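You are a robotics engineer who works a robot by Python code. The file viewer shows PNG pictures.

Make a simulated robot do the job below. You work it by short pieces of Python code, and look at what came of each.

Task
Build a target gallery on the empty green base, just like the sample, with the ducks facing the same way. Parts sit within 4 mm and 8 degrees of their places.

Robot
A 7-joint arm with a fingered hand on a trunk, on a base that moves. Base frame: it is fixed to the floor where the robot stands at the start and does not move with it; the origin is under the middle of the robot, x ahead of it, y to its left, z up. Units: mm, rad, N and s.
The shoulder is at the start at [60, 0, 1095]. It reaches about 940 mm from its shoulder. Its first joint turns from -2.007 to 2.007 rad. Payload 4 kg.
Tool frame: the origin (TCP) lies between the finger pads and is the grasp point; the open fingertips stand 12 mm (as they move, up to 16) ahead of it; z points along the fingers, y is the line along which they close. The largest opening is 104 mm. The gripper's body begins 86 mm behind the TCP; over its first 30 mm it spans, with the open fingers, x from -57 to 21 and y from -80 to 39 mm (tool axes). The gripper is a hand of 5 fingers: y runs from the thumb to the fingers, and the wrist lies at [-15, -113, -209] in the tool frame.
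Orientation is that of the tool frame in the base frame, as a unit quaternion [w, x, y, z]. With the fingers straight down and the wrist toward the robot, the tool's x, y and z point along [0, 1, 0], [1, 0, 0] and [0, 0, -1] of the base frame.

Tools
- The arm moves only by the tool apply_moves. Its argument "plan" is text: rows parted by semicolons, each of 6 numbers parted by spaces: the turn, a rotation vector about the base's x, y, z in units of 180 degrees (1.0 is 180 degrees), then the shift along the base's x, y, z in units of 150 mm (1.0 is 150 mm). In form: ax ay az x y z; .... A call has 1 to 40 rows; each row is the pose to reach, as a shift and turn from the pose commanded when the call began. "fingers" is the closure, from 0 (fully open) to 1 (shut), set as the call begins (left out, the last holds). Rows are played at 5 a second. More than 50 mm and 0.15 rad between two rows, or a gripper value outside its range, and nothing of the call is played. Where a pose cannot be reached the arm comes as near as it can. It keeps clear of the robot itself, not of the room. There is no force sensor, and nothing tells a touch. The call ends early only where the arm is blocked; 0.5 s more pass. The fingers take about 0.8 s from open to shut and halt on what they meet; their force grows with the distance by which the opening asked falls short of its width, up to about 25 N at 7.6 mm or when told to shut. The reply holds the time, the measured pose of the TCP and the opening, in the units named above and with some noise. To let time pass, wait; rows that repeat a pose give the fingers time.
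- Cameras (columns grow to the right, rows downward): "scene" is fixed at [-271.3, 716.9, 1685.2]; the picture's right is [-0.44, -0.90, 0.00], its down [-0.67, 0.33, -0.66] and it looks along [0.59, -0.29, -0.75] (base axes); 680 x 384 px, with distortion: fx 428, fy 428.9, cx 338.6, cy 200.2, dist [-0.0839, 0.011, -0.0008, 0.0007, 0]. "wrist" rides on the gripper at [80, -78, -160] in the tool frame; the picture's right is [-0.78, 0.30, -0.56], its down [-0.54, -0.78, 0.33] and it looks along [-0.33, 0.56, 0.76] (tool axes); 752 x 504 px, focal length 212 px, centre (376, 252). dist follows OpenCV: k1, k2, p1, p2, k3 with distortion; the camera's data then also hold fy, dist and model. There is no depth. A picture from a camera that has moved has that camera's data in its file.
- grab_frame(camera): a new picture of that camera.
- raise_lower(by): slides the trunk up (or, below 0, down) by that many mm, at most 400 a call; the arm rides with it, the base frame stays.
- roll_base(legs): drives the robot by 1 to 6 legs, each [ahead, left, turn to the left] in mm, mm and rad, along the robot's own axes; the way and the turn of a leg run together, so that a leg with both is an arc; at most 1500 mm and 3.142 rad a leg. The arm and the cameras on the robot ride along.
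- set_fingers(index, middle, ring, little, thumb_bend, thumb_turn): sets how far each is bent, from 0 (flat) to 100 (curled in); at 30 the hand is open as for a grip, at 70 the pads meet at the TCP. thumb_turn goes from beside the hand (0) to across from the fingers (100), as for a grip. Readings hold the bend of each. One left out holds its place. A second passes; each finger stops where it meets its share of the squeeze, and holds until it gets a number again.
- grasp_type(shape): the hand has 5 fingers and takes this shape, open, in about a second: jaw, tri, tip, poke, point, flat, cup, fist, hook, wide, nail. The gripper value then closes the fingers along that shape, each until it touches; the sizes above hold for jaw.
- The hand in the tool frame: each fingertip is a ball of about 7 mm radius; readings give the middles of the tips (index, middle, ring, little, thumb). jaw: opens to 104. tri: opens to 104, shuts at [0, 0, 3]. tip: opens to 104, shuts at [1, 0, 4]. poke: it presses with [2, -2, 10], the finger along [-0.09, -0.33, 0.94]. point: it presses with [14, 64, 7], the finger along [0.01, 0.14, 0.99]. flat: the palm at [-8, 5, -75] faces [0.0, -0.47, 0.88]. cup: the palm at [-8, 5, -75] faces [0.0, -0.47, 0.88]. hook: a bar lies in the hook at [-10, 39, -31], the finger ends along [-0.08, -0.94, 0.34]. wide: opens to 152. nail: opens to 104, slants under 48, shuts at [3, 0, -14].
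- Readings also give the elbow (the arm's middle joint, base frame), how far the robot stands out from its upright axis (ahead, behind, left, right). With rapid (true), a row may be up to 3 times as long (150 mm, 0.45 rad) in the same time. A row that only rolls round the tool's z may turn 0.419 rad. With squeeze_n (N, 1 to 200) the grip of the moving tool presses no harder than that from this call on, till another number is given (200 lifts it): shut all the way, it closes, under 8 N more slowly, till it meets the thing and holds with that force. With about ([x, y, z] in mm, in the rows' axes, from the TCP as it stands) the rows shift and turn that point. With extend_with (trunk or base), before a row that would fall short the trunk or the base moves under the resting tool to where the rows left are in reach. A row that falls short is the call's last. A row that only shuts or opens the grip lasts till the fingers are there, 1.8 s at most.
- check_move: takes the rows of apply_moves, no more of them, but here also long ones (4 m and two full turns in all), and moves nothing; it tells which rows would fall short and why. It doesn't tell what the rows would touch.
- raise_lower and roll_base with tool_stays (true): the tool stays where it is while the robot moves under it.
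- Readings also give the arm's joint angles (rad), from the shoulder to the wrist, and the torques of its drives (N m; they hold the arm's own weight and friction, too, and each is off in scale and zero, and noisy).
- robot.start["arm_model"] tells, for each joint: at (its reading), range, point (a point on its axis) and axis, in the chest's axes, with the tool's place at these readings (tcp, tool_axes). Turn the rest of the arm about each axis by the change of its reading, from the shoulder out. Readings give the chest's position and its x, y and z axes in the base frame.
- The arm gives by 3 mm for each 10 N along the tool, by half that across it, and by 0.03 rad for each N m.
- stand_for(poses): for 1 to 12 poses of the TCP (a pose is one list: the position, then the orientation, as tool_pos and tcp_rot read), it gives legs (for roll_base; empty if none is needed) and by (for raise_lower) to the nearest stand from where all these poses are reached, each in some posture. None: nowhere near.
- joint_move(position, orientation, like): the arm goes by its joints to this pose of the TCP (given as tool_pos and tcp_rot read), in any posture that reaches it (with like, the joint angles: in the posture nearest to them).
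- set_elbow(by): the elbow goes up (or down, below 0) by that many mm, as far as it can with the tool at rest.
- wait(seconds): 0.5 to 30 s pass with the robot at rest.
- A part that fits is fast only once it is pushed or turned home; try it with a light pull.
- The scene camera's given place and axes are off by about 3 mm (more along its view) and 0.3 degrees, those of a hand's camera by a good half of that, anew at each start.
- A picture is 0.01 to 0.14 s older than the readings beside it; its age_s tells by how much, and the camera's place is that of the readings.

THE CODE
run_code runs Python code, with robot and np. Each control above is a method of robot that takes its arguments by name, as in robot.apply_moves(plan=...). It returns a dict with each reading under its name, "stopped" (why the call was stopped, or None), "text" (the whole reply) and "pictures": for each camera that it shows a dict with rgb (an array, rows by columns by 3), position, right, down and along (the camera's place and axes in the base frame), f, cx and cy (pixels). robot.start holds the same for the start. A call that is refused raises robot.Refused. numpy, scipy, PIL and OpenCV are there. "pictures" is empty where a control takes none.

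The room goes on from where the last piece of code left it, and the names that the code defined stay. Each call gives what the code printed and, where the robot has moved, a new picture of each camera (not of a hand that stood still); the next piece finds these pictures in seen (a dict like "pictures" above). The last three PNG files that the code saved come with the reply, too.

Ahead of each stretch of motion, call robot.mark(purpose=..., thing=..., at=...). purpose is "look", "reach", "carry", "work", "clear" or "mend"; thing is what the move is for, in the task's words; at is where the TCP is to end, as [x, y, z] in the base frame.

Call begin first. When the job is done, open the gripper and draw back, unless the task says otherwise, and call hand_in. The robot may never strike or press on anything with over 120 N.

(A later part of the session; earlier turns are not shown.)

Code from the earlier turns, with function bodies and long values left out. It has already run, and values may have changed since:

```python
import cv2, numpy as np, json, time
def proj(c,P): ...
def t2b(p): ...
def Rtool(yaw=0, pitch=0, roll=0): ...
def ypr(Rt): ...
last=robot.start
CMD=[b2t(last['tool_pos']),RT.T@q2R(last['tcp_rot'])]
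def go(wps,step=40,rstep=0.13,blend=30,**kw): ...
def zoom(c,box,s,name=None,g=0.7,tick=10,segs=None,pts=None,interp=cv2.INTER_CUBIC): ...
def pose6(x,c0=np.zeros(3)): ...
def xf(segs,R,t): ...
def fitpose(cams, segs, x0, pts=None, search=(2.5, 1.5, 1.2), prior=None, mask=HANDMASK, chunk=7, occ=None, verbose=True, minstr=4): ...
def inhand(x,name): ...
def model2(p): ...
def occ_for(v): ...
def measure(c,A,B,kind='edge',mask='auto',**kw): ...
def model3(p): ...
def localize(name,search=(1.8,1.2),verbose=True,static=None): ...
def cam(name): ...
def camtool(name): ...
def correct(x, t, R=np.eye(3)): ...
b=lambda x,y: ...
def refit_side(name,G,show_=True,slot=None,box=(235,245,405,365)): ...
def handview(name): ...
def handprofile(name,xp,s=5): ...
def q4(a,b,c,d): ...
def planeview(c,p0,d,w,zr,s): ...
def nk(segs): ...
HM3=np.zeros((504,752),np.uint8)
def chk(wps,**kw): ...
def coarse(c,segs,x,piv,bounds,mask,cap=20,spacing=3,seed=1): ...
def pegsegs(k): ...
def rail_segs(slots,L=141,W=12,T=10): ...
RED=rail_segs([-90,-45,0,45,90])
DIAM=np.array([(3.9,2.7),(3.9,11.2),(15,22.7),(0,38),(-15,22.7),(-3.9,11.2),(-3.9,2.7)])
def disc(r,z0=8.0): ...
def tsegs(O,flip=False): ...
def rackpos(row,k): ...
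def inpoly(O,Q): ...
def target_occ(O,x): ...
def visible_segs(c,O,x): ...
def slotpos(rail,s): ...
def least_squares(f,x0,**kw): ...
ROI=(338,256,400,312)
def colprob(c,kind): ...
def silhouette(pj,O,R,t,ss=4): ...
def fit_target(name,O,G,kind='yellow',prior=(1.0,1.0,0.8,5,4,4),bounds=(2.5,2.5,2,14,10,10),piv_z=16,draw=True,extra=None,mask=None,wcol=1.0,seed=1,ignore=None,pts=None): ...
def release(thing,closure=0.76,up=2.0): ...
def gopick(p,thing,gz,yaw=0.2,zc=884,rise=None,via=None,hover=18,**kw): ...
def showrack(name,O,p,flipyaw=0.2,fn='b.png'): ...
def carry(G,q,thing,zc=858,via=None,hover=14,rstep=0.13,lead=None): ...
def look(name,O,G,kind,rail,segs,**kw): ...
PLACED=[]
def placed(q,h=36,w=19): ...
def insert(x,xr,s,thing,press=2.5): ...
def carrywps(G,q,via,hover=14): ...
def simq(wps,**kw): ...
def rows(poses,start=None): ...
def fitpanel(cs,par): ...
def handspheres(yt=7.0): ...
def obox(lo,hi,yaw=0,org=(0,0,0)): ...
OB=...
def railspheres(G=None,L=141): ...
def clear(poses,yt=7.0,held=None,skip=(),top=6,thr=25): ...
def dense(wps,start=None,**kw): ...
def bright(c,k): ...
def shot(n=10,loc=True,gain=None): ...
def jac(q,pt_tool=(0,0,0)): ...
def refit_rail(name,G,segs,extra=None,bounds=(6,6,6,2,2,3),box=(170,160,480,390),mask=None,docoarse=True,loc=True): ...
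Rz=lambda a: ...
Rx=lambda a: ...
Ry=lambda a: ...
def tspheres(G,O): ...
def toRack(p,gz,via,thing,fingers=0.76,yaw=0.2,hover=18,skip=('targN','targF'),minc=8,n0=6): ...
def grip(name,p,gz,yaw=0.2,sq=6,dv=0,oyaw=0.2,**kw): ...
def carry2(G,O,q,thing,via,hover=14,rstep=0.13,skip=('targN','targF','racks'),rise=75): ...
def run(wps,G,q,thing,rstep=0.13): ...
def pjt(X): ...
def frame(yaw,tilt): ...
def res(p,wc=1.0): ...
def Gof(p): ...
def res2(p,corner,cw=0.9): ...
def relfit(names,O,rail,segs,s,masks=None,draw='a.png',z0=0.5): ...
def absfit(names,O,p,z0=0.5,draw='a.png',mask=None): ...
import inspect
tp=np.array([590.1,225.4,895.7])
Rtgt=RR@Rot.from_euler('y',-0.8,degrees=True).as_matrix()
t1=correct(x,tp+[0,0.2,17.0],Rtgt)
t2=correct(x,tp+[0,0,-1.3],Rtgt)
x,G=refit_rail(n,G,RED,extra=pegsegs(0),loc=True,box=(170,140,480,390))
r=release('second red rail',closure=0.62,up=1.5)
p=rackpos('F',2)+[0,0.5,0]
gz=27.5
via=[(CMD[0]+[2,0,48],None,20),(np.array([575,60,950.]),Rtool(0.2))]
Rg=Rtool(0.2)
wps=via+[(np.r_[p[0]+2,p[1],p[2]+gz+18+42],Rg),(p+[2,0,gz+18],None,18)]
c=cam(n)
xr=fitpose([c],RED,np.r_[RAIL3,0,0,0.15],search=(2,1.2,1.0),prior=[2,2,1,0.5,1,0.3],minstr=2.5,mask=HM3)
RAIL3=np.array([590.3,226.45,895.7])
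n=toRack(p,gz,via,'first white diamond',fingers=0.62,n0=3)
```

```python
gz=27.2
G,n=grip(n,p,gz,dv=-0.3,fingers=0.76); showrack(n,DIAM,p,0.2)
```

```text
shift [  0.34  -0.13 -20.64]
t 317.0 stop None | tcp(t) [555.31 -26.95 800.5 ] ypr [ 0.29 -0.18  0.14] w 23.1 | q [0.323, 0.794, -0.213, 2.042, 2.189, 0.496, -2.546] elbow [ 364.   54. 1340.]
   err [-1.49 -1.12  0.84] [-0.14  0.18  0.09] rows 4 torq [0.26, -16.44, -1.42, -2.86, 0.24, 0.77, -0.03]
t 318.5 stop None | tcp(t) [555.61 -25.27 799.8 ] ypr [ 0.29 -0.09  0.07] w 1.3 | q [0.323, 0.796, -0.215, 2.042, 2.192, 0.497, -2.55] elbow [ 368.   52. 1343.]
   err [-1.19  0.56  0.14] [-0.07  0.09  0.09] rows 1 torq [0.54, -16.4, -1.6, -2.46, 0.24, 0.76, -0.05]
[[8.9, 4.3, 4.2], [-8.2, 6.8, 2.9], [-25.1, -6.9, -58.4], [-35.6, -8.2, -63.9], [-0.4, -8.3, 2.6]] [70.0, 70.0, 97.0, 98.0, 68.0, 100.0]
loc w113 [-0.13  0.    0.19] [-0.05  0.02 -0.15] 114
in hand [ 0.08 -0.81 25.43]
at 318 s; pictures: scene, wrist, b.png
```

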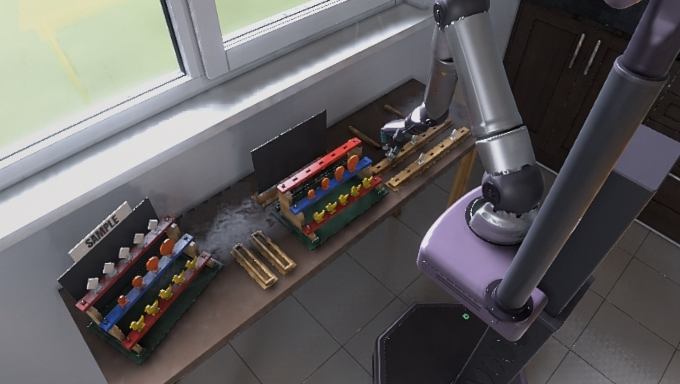

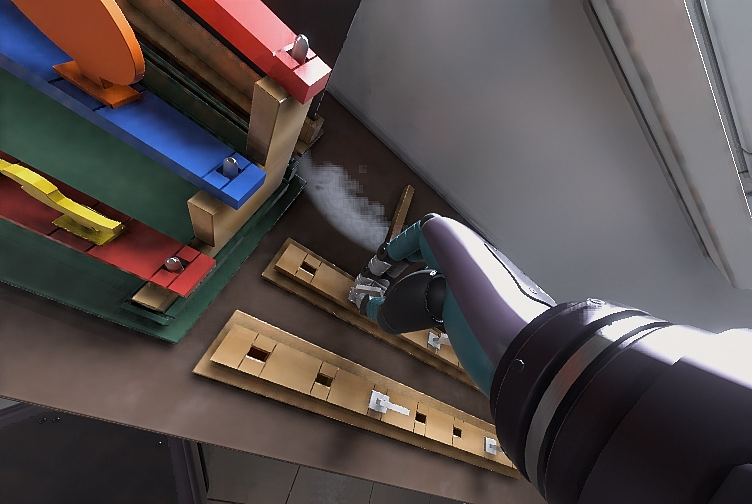

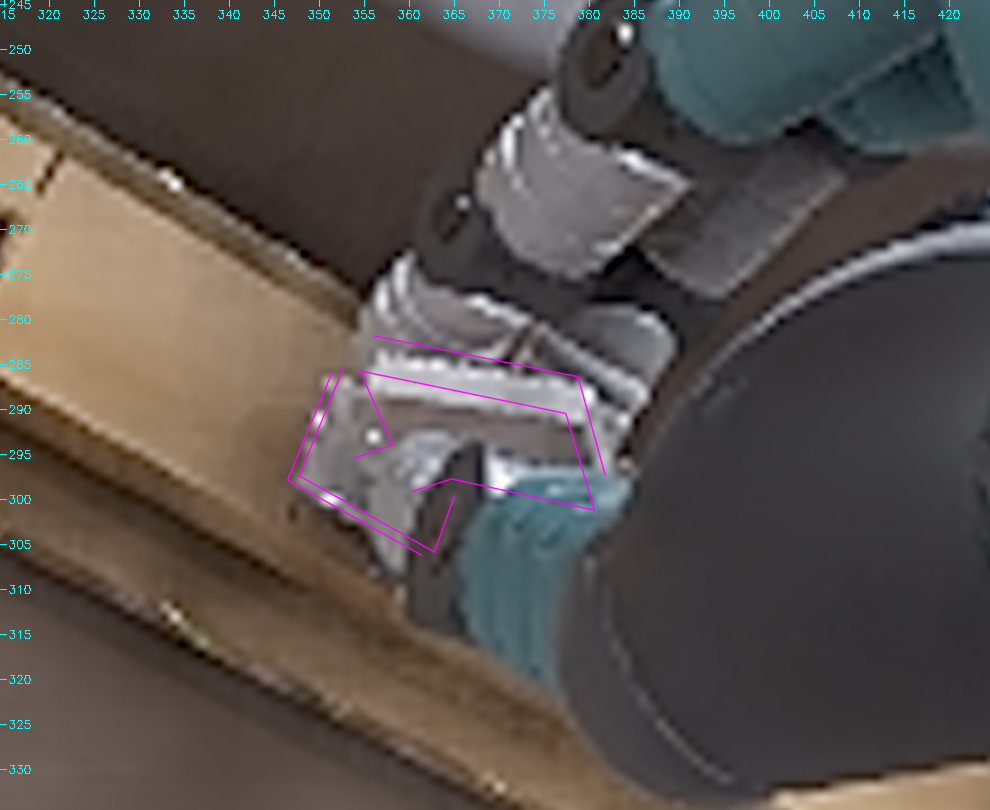

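```python
s=90; q=slotpos(RAIL3,s)
wps=carry2(G,DIAM,q,'',[(np.array([572,30,958.]),None)],rise=90)
n=run(wps,G,q,'first white diamond')
x,G2,xr=look(n,DIAM,G,'white',RAIL3,RED)
```

```text
    rail3 (3.7, 'held', [593, 316, 935])
t 323.8 stop None | tcp(t) [590.85 316.33 937.  ] ypr [ 0.29 -0.18  0.14] w 2.0 | q [-1.096, 0.604, -0.81, 1.955, 0.693, 0.192, -0.133] elbow [ 218.  307. 1383.]
   err [-1.8  -0.09  1.87] [-0.01  0.07  0.15] rows 19 torq [0.49, -14.4, -3.84, -5.43, -0.02, -0.86, 0.01]
[[8.9, 4.3, 4.2], [-8.4, 5.4, 2.8], [-25.7, -4.0, -65.5], [-36.8, -5.3, -71.7], [0.3, -9.7, 2.2]] [70.0, 70.0, 100.0, 100.0, 68.0, 100.0]
loc w114 [-0.11 -0.01  0.04] [-0.04  0.    0.05] 97
fit [589.78 226.32 895.72   0.02  -0.02   0.27] sd [0.08 0.14 0.14 0.09 0.28 0.05] n [57] rms 0.52
target [587.16 316.61 914.01  -4.42  12.24   1.64] change [ 0.28  1.61  1.88 -4.4  12.16  1.23] score [-78.3 559.4   4.6] tab tip [585.27 315.89 905.24]
at 324 s; pictures: scene, wrist, a.png
```

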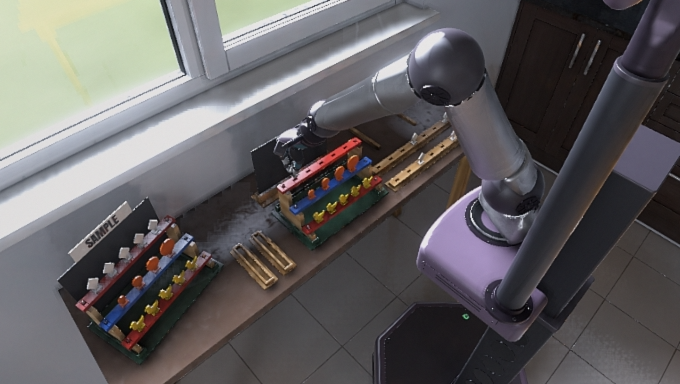

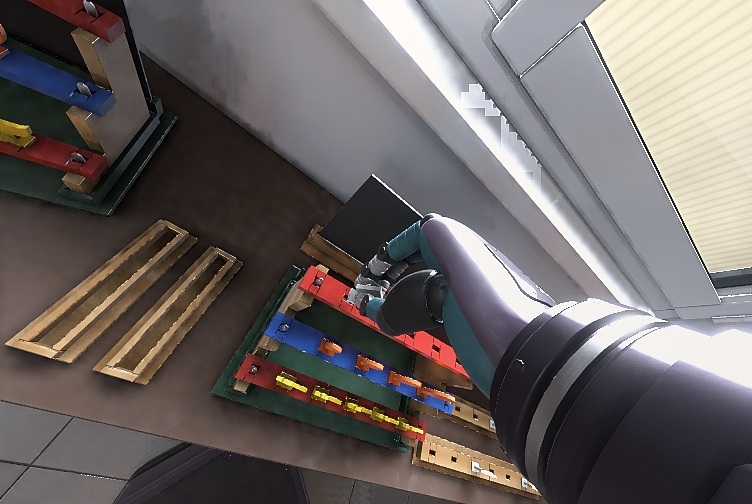

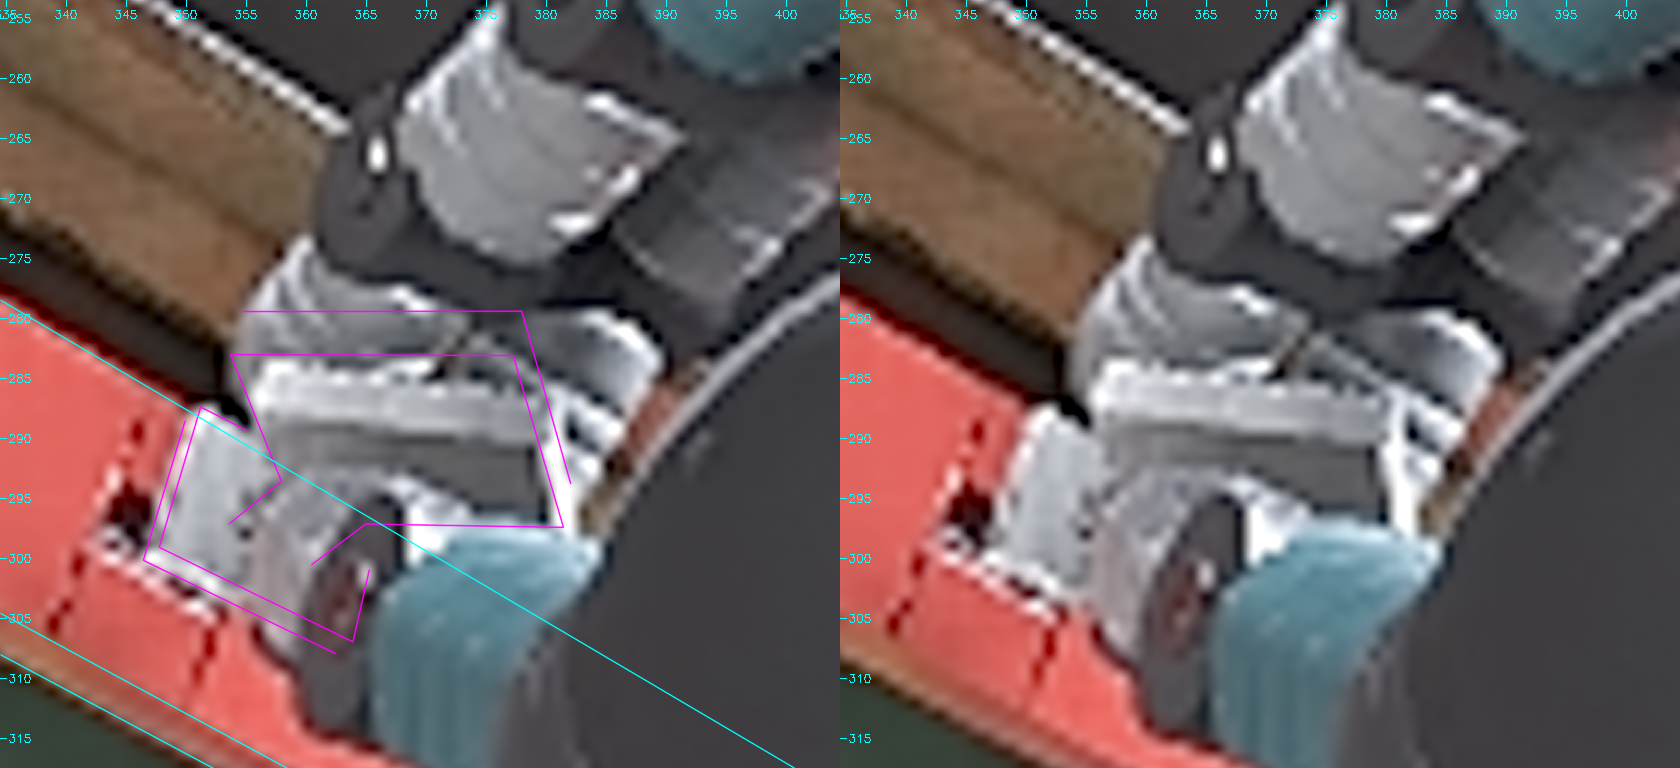

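```python
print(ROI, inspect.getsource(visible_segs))
IGN=np.zeros((504,752),np.float32)
cv2.fillPoly(IGN,[np.array([(352,291),(352,284),(340,270),(340,240),(420,240),(420,330),(383,330),(378,298),(378,292)],np.int32)],1)
x,G2=fit_target(n,DIAM,G,kind='white',ignore=IGN,bounds=(2.5,2.5,2,12,10,10))
c=cam(n)
pts=[((2,15,22.7),(356.2,283.7)),((-2,15,22.7),(355.8,287.9)),((-2,0,38),(379.4,290.7)),((2,0,38),(380.8,286.6))]
R,t=pose6(x)
for p_,q_ in pts: print(proj(c,t2b(R@np.array(p_)+t)),q_)
```

```text
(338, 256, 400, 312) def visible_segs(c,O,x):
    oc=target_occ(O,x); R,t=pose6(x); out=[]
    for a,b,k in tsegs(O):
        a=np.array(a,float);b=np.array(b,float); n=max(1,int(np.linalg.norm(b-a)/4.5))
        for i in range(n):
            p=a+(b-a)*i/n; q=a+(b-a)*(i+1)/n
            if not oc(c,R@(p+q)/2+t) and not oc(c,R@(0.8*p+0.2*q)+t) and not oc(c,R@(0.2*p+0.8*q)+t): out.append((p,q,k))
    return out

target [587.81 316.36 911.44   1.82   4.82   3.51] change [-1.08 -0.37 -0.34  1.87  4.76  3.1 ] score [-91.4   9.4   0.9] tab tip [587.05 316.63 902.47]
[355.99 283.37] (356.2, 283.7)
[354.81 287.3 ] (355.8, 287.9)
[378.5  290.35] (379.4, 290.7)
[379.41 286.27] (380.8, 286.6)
at 324 s; pictures: a.png
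```

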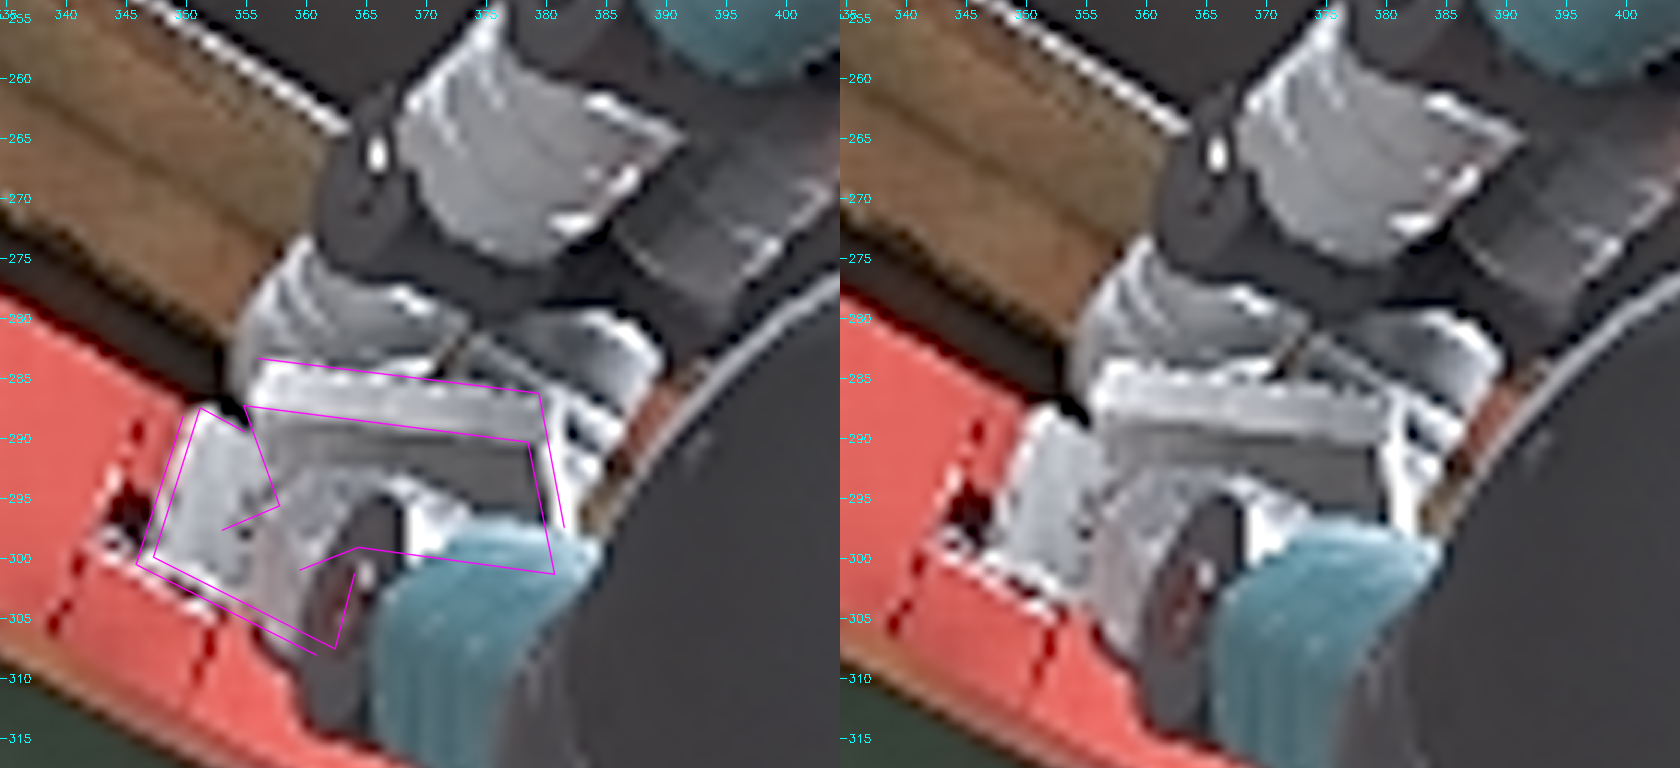

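```python
G=inhand(x,n)
n2=insert(x,xr,s,'first white diamond')
x2,G2,xr2_=look(n2,DIAM,G,'white',RAIL3,RED,ignore=IGN,bounds=(2.5,2.5,3,12,10,10))
R,t=pose6(xr2_); print('rel',R.T@(x2[:3]-t)-[0,s,0])
```

```text
slot [589.36 316.32 895.75] tab off [-2.31  0.3   6.73]
t 325.6 stop None | tcp(t) [591.26 317.35 920.3 ] ypr [-3.15  4.58  1.94] w 2.7 | q [-1.183, 0.691, -0.852, 1.991, 0.728, 0.072, -0.042] elbow [ 209.  338. 1368.]
   err [-0.94  0.44  3.85] [-0.11  0.17 -0.06] rows 8 torq [0.72, -11.74, -2.7, -3.23, -0.06, -0.27, -0.08]
[[8.9, 4.3, 4.2], [-9.4, 5.3, 2.9], [-25.7, -4.0, -65.5], [-36.8, -5.3, -71.7], [0.3, -9.7, 2.2]] [70.0, 71.0, 100.0, 100.0, 68.0, 100.0]
loc w115 [-0.06 -0.25  0.08] [-0.02  0.01  0.08] 71
fit [590.   226.4  895.79  -0.03  -0.07   0.25] sd [0.11 0.14 0.14 0.09 0.28 0.06] n [45] rms 0.54
target [590.26 315.83 894.68   1.16   2.3    0.77] change [ 0.77 -0.76  0.31  1.21  2.18  0.75] score [-87.3   5.2   0.4] tab tip [589.9  316.01 885.69]
rel [ 0.67 -0.57 -1.07]
at 326 s; pictures: scene, wrist, a.png
```

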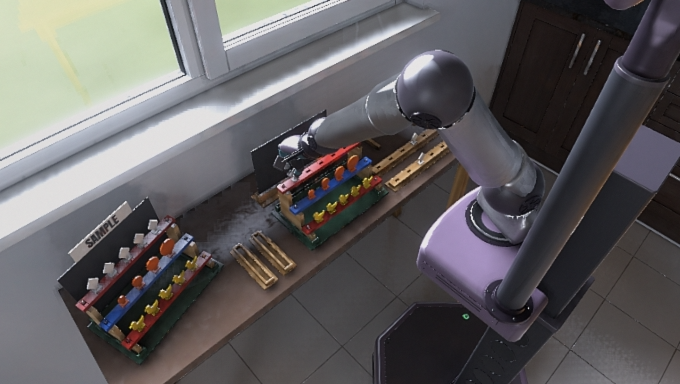

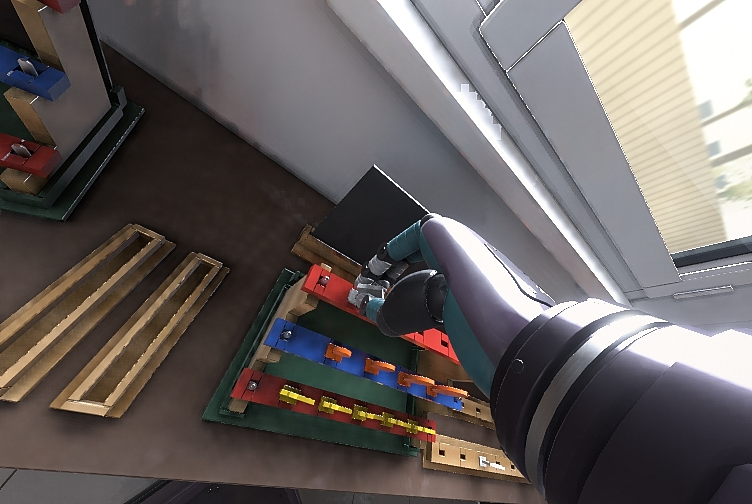

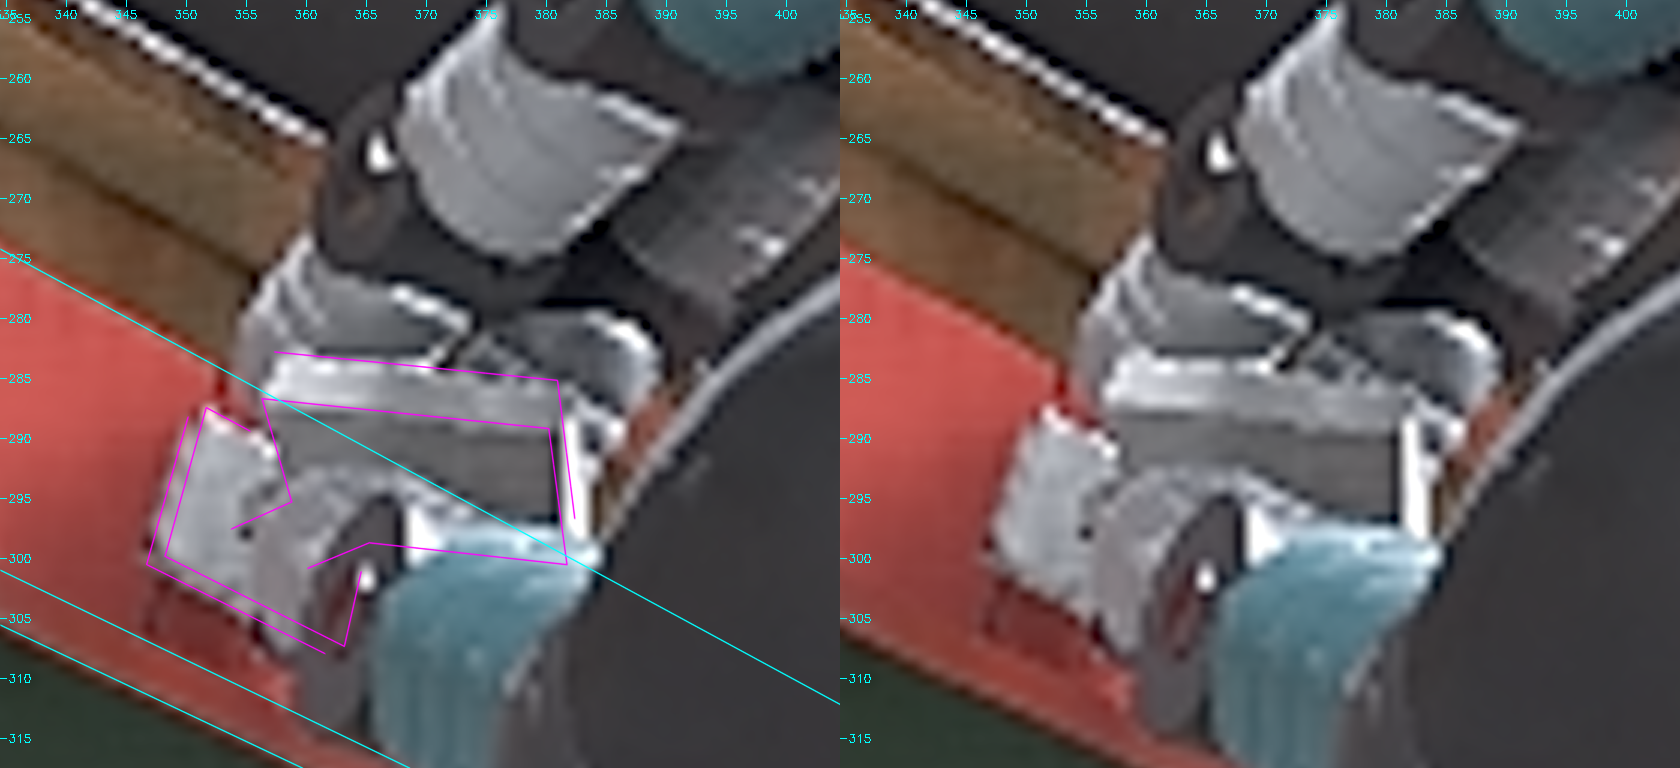

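```python
def addD(k,q):
    placed(q,h=38,w=15); OB['m%d'%k]=obox(q+[-2.5,-15,0],q+[2.5,15,38])
addD(1,q)
r=release('first white diamond'); nrel=shot()
p=rackpos('N',3)+[0,0.5,0]
via=[(CMD[0]+[0,-4,42],None,20),(np.array([545,60,955.]),Rtool(0.2))]
n=toRack(p,gz,via,'second white diamond',n0=3); showrack(n,DIAM,p,0.2)
d=relfit([nrel],DIAM,RAIL3,RED,s)
```

```text
t 326.6 stop None | tcp(t) [589.25 316.91 920.2 ] ypr [-2.99  4.33  1.99] w 25.6 | q [-1.19, 0.688, -0.859, 1.995, 0.724, 0.077, -0.04] elbow [ 212.  337. 1366.]
   err [-2.96 -0.    0.75] [-0.16  0.43  0.1 ] rows 2 torq [0.39, -14.55, -4.59, -4.47, -0.07, -0.95, -0.01]
loc w116 [ 0.3  -0.3  -0.04] [-0.05 -0.04 -0.02] 74
    m1 (8.0, 'thumb', [592, 315, 940])
t 331.3 stop None | tcp(t) [477.49 -82.32 821.3 ] ypr [ 0.29 -0.25  0.04] w 27.1 | q [1.463, 0.902, 0.789, 2.147, 0.433, -0.129, -1.459] elbow [ 159. -142. 1314.]
   err [-4.14 -1.62  1.3 ] [-0.05  0.25  0.09] rows 16 torq [0.03, -15.16, 3.76, -1.5, -0.07, -0.19, 0.04]
[[8.4, 20.3, 4.2], [-9.1, 20.0, 3.6], [-24.5, -6.6, -55.2], [-36.4, -7.9, -61.9], [-0.2, -20.4, 2.5]]
loc w117 [ 0.33 -0.11 -0.71] [ 0.01 -0.09  0.03] 161
rel [-1.55  0.98  2.82  1.08  2.   -1.13] sd [0.6  0.69 1.31 0.81 0.66 0.79] 31
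at 331 s; pictures: scene, wrist, b.png, a.png
```

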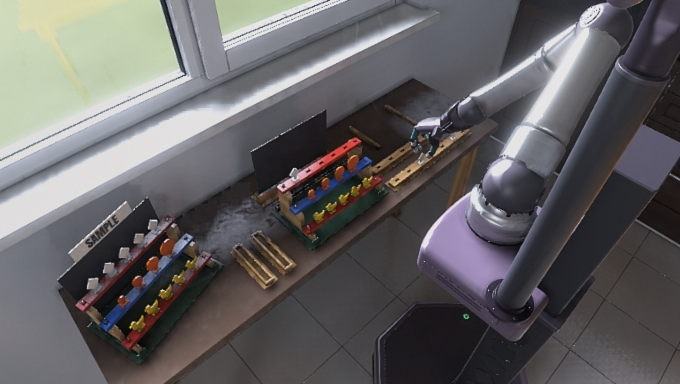

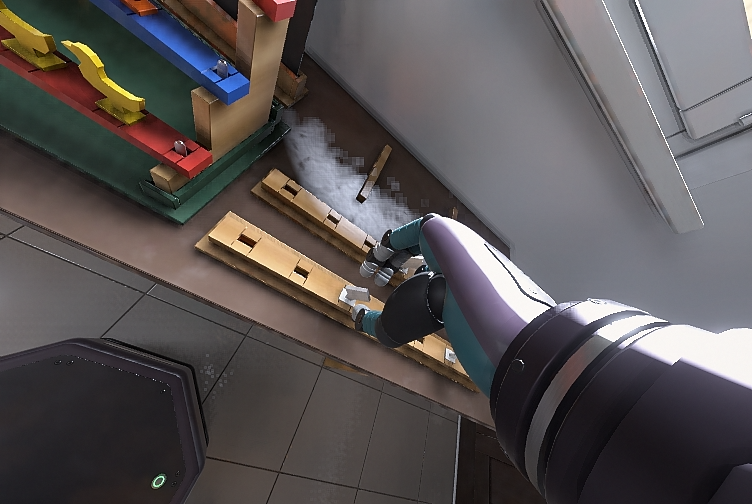

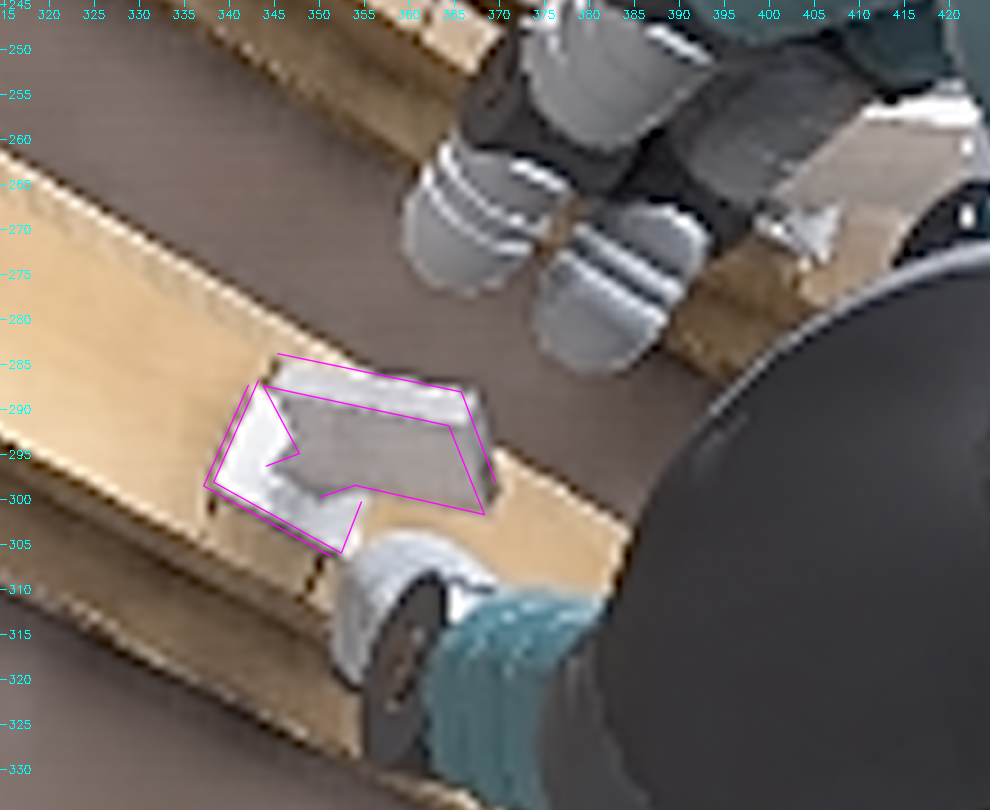

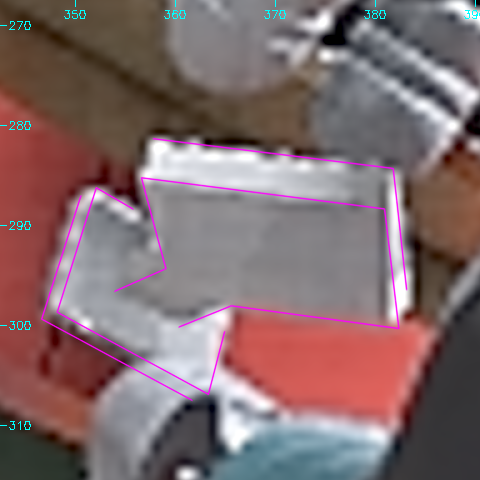

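```python
gz=27.8
G,n=grip(n,p,gz,dv=-0.2); showrack(n,DIAM,p,0.2)
ft=np.array(last['fingertips'])
if abs(ft[0,1]-ft[4,1])<19 and abs(ft[1,1]-ft[4,1])<19 and abs(ft[0,1]-ft[1,1])<4.5:
    s=45; q=slotpos(RAIL3,s)
    wps=carry2(G,DIAM,q,'',[(np.array([530,20,955.]),None)],rise=85)
    n=run(wps,G,q,'second white diamond')
    x,G2,xr=look(n,DIAM,G,'white',RAIL3,RED,ignore=IGN,bounds=(2.5,2.5,2,12,10,10))
```

```text
shift [  2.15   1.42 -18.59]
t 332.7 stop None | tcp(t) [483.29 -79.37 803.4 ] ypr [ 0.29 -0.16 -0.02] w 27.1 | q [1.445, 0.97, 0.778, 2.131, 0.405, -0.178, -1.464] elbow [ 167. -156. 1292.]
   err [-0.49 -0.09  1.99] [0.02 0.16 0.09] rows 4 torq [0.11, -14.77, 3.57, -1.63, -0.12, -0.08, 0.04]
t 334.7 stop None | tcp(t) [483.38 -79.4  803.5 ] ypr [ 0.29 -0.16 -0.02] w 1.0 | q [1.443, 0.97, 0.778, 2.131, 0.405, -0.178, -1.464] elbow [ 167. -156. 1292.]
   err [-0.4  -0.12  2.09] [0.02 0.16 0.09] rows 1 torq [0.5, -15.42, 3.77, -1.34, -0.17, -0.1, 0.0]
[[8.7, 3.5, 4.1], [-9.0, 5.2, 4.1], [-25.3, -7.4, -61.0], [-35.7, -6.8, -67.1], [0.0, -10.9, 3.0]] [71.0, 71.0, 99.0, 100.0, 68.0, 100.0]
loc w118 [-0.96 -0.06 -0.57] [-0.02 -0.01  0.05] 141
in hand [-1.24 -2.95 28.07]
    rail3 (3.7, 'held', [595, 273, 938])
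    m1 (12.5, 'held', [595, 273, 938])
t 339.8 stop None | tcp(t) [593.33 272.65 939.8 ] ypr [ 0.29 -0.25  0.04] w 0.5 | q [-0.737, 0.464, -0.473, 2.007, -0.159, 0.106, 0.527] elbow [ 242.  236. 1408.]
   err [-1.62 -0.06  2.03] [-0.04  0.13 -0.04] rows 19 torq [0.91, -14.3, -1.98, -5.26, -0.13, -0.89, -0.04]
[[8.7, 3.5, 4.1], [-9.0, 5.2, 4.1], [-24.6, -3.9, -65.5], [-36.7, -5.6, -70.8], [-0.1, -9.5, 3.2]] [70.0, 70.0, 100.0, 100.0, 68.0, 100.0]
loc w119 [-0.05 -0.28 -0.25] [-0.05 -0.07  0.04] 97
fit [590.29 226.12 895.9   -0.09   0.03   0.23] sd [0.08 0.11 0.13 0.08 0.27 0.04] n [70] rms 0.61
target [589.09 269.7  911.3   -0.57   5.6    1.21] change [ 0.07 -1.07 -0.26 -0.47  5.58  1.  ] score [-73.2   6.4   0.8] tab tip [588.21 269.6  902.35]
at 340 s; pictures: scene, wrist, b.png, a.png
```

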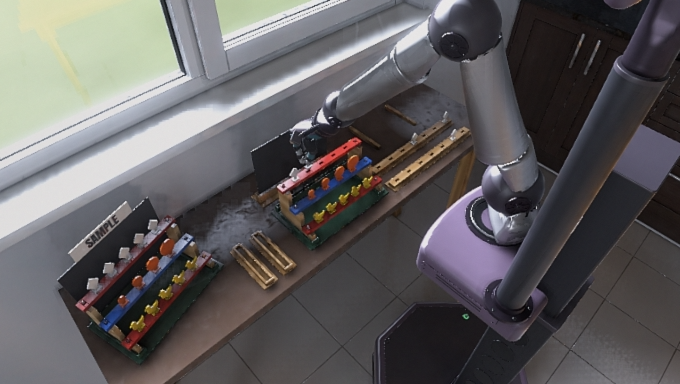

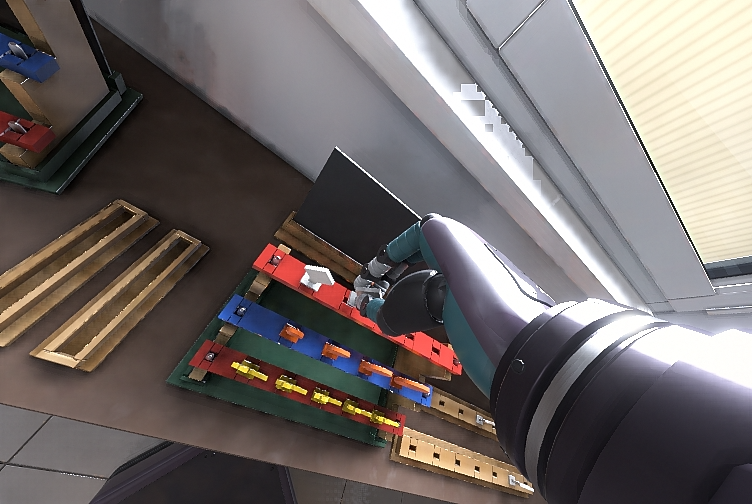

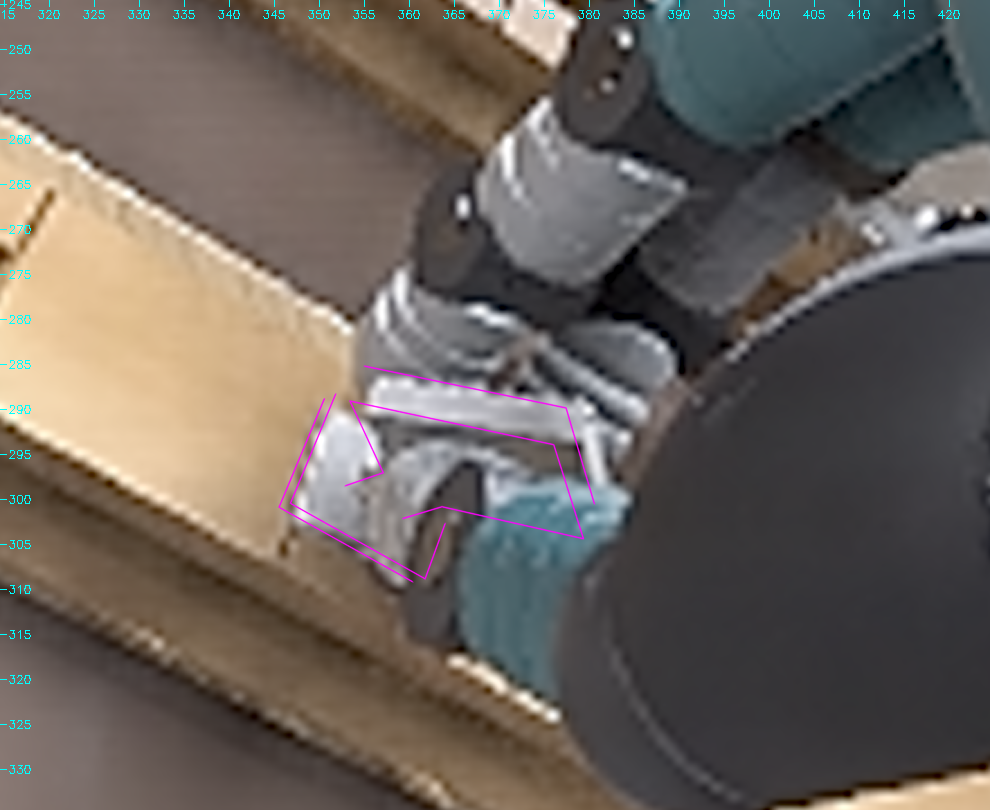

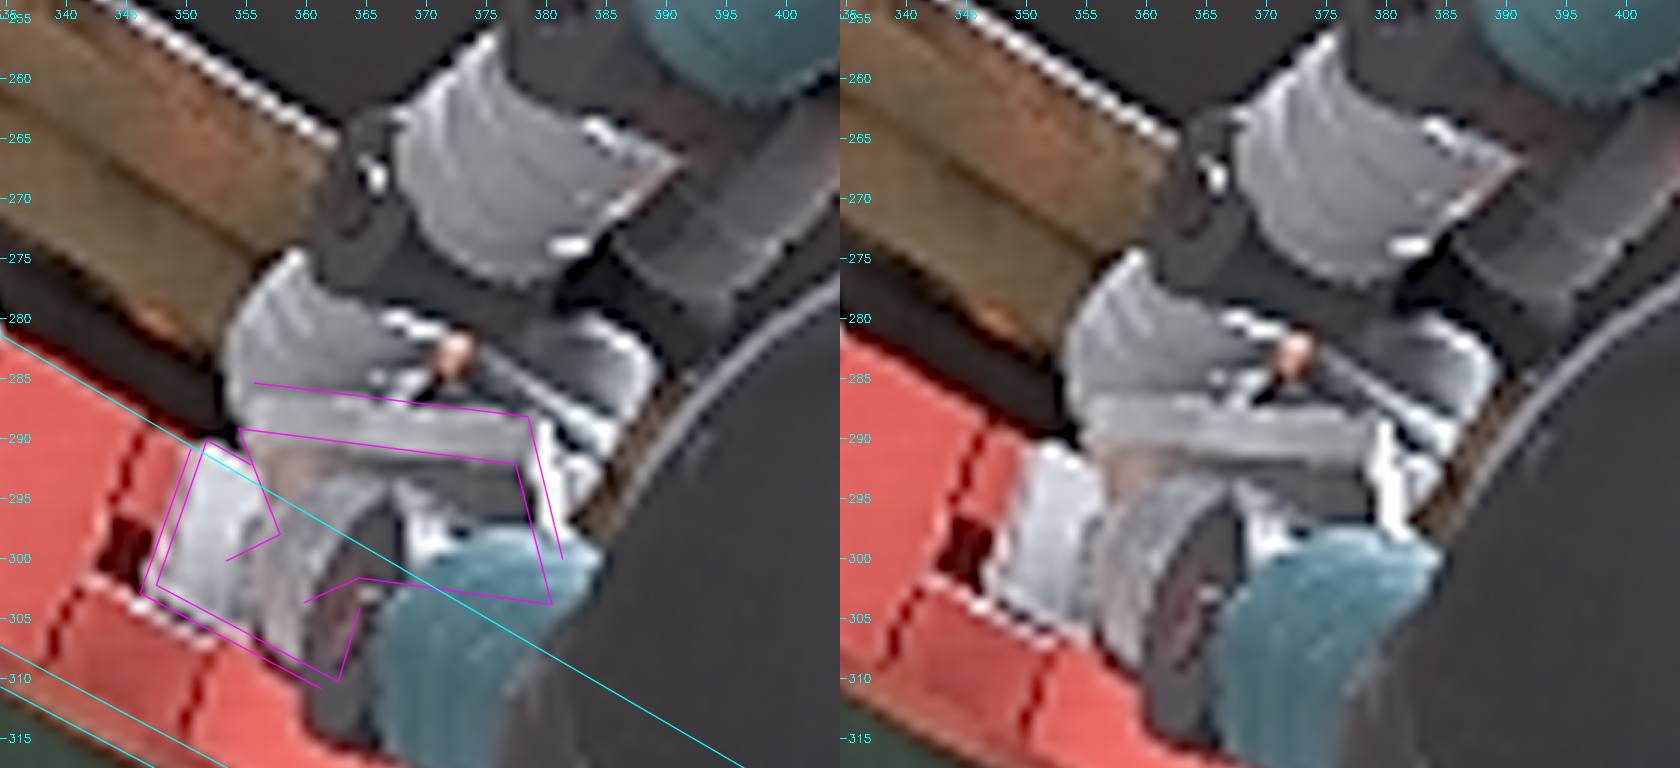

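```python
x[4]-=1.2; x[0]+=0.2
G=inhand(x,n); nh=n
n2=insert(x,xr,s,'second white diamond')
x2,G2,xr2_=look(n2,DIAM,G,'white',RAIL3,RED,ignore=IGN,bounds=(2.5,2.5,3,12,10,10))
R,t=pose6(xr2_); print('rel',R.T@(x2[:3]-t)-[0,s,0])
d=relfit([nrel,nh,n2],DIAM,RAIL3,RED,90,draw='b.png')
```

```text
slot [590.1  271.12 895.83] tab off [-1.5  -1.52  6.5 ]
t 341.5 stop None | tcp(t) [592.4  274.08 924.1 ] ypr [-0.73  4.03 -0.74] w 0.6 | q [-0.848, 0.531, -0.585, 2.065, -0.131, -0.051, 0.583] elbow [ 245.  262. 1398.]
   err [-1.36  0.3   4.72] [ 0.16  0.24 -0.01] rows 7 torq [0.96, -11.12, -1.9, -3.83, -0.05, -0.43, -0.03]
[[8.7, 3.5, 4.1], [-9.0, 5.2, 4.1], [-24.6, -3.9, -65.5], [-36.7, -5.6, -70.8], [0.2, -9.8, 2.2]] [70.0, 71.0, 100.0, 100.0, 68.0, 100.0]
loc w120 [ 0.08 -0.56 -0.06] [-0.02 -0.    0.13] 77
fit [590.5  226.53 895.84  -0.02  -0.07   0.28] sd [0.09 0.11 0.14 0.09 0.27 0.05] n [64] rms 0.57
target [590.74 271.01 895.44  -0.3    1.11   1.47] change [ 0.67 -0.42  0.07 -0.53  0.89  1.13] score [-77.1  57.4   0.2] tab tip [590.57 270.97 886.44]
rel [ 0.45 -0.52 -0.38]
rel [-0.94  0.26  1.71  1.35  2.28 -0.65] sd [0.19 0.15 0.37 0.37 0.29 0.41] 100
at 341 s; pictures: scene, wrist, a.png, b.png
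```

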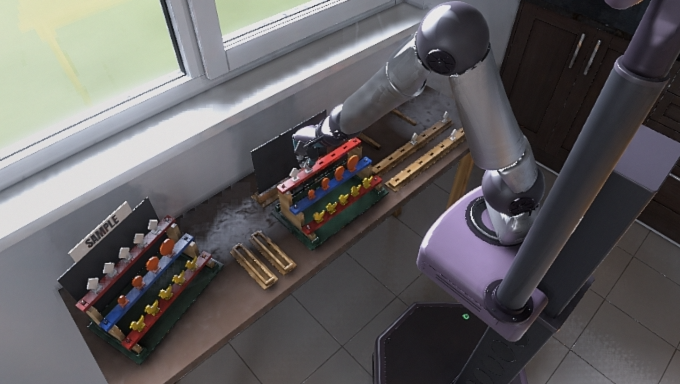

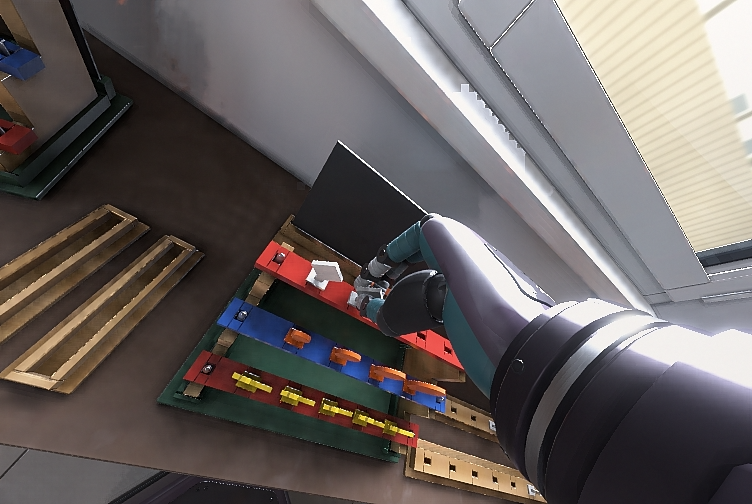

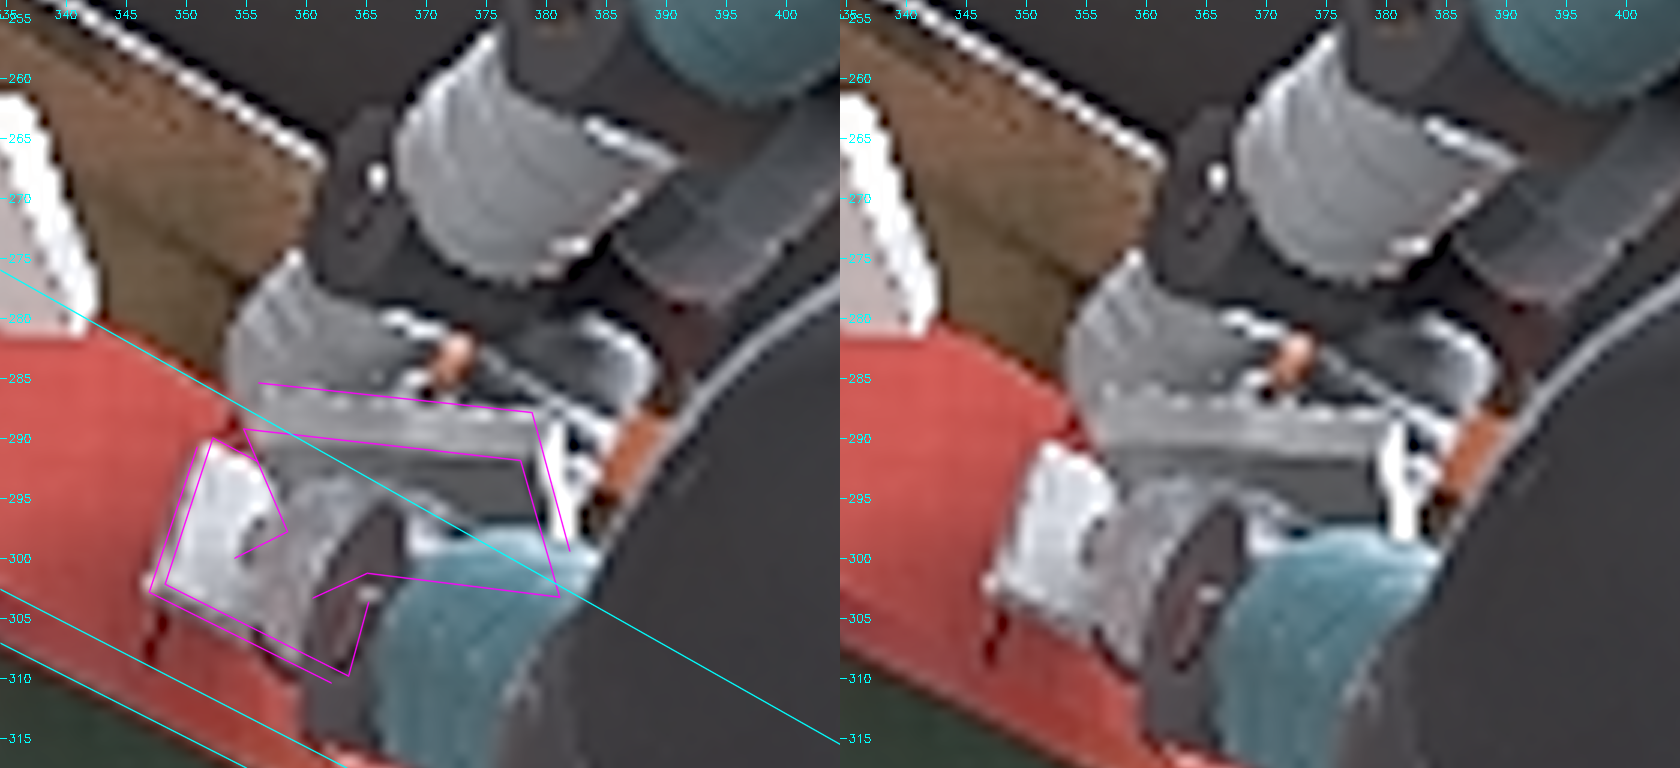

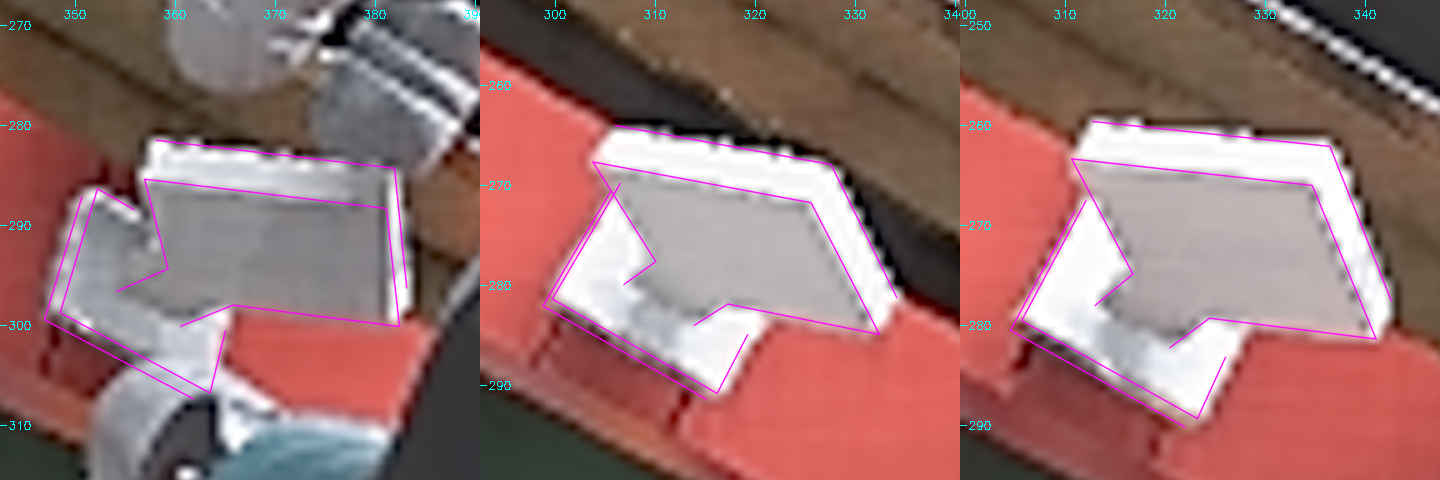

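```python
addD(2,q)
r=release('second white diamond'); nrel2=shot()
p=rackpos('F',4)+[0,0.5,0]
via=[(CMD[0]+[0,-4,40],None,20),(np.array([570,40,955.]),Rtool(0.2))]
n=toRack(p,gz,via,'third white diamond',n0=3); showrack(n,DIAM,p,0.2)
```

```text
t 342.4 stop None | tcp(t) [592.28 273.69 923.1 ] ypr [-0.63  4.1  -0.65] w 22.7 | q [-0.846, 0.524, -0.585, 2.066, -0.133, -0.047, 0.581] elbow [ 244.  261. 1399.]
   err [-1.48 -0.08  0.72] [0.06 0.17 0.08] rows 2 torq [0.49, -13.05, -2.64, -5.26, 0.04, -0.74, 0.02]
loc w121 [ 0.02 -0.48  0.26] [-0.02  0.02  0.02] 84
    m2 (7.4, 'thumb', [594, 272, 943])
t 347.0 stop None | tcp(t) [ 555.61 -134.95  821.  ] ypr [ 0.29 -0.04 -0.25] w 26.3 | q [1.257, 0.942, 0.661, 1.838, -0.215, 0.059, -0.724] elbow [ 218. -139. 1298.]
   err [-1.18  0.75  0.4 ] [0.25 0.05 0.09] rows 16 torq [0.11, -18.23, 3.42, -3.04, 0.06, -0.73, 0.05]
[[8.0, 19.4, 4.0], [-7.8, 20.0, 4.3], [-25.1, -6.9, -56.4], [-36.3, -8.1, -61.5], [-0.2, -20.4, 2.9]]
loc w122 [-0.33 -0.57 -0.16] [-0.02  0.05  0.01] 147
at 347 s; pictures: scene, wrist, b.png
```

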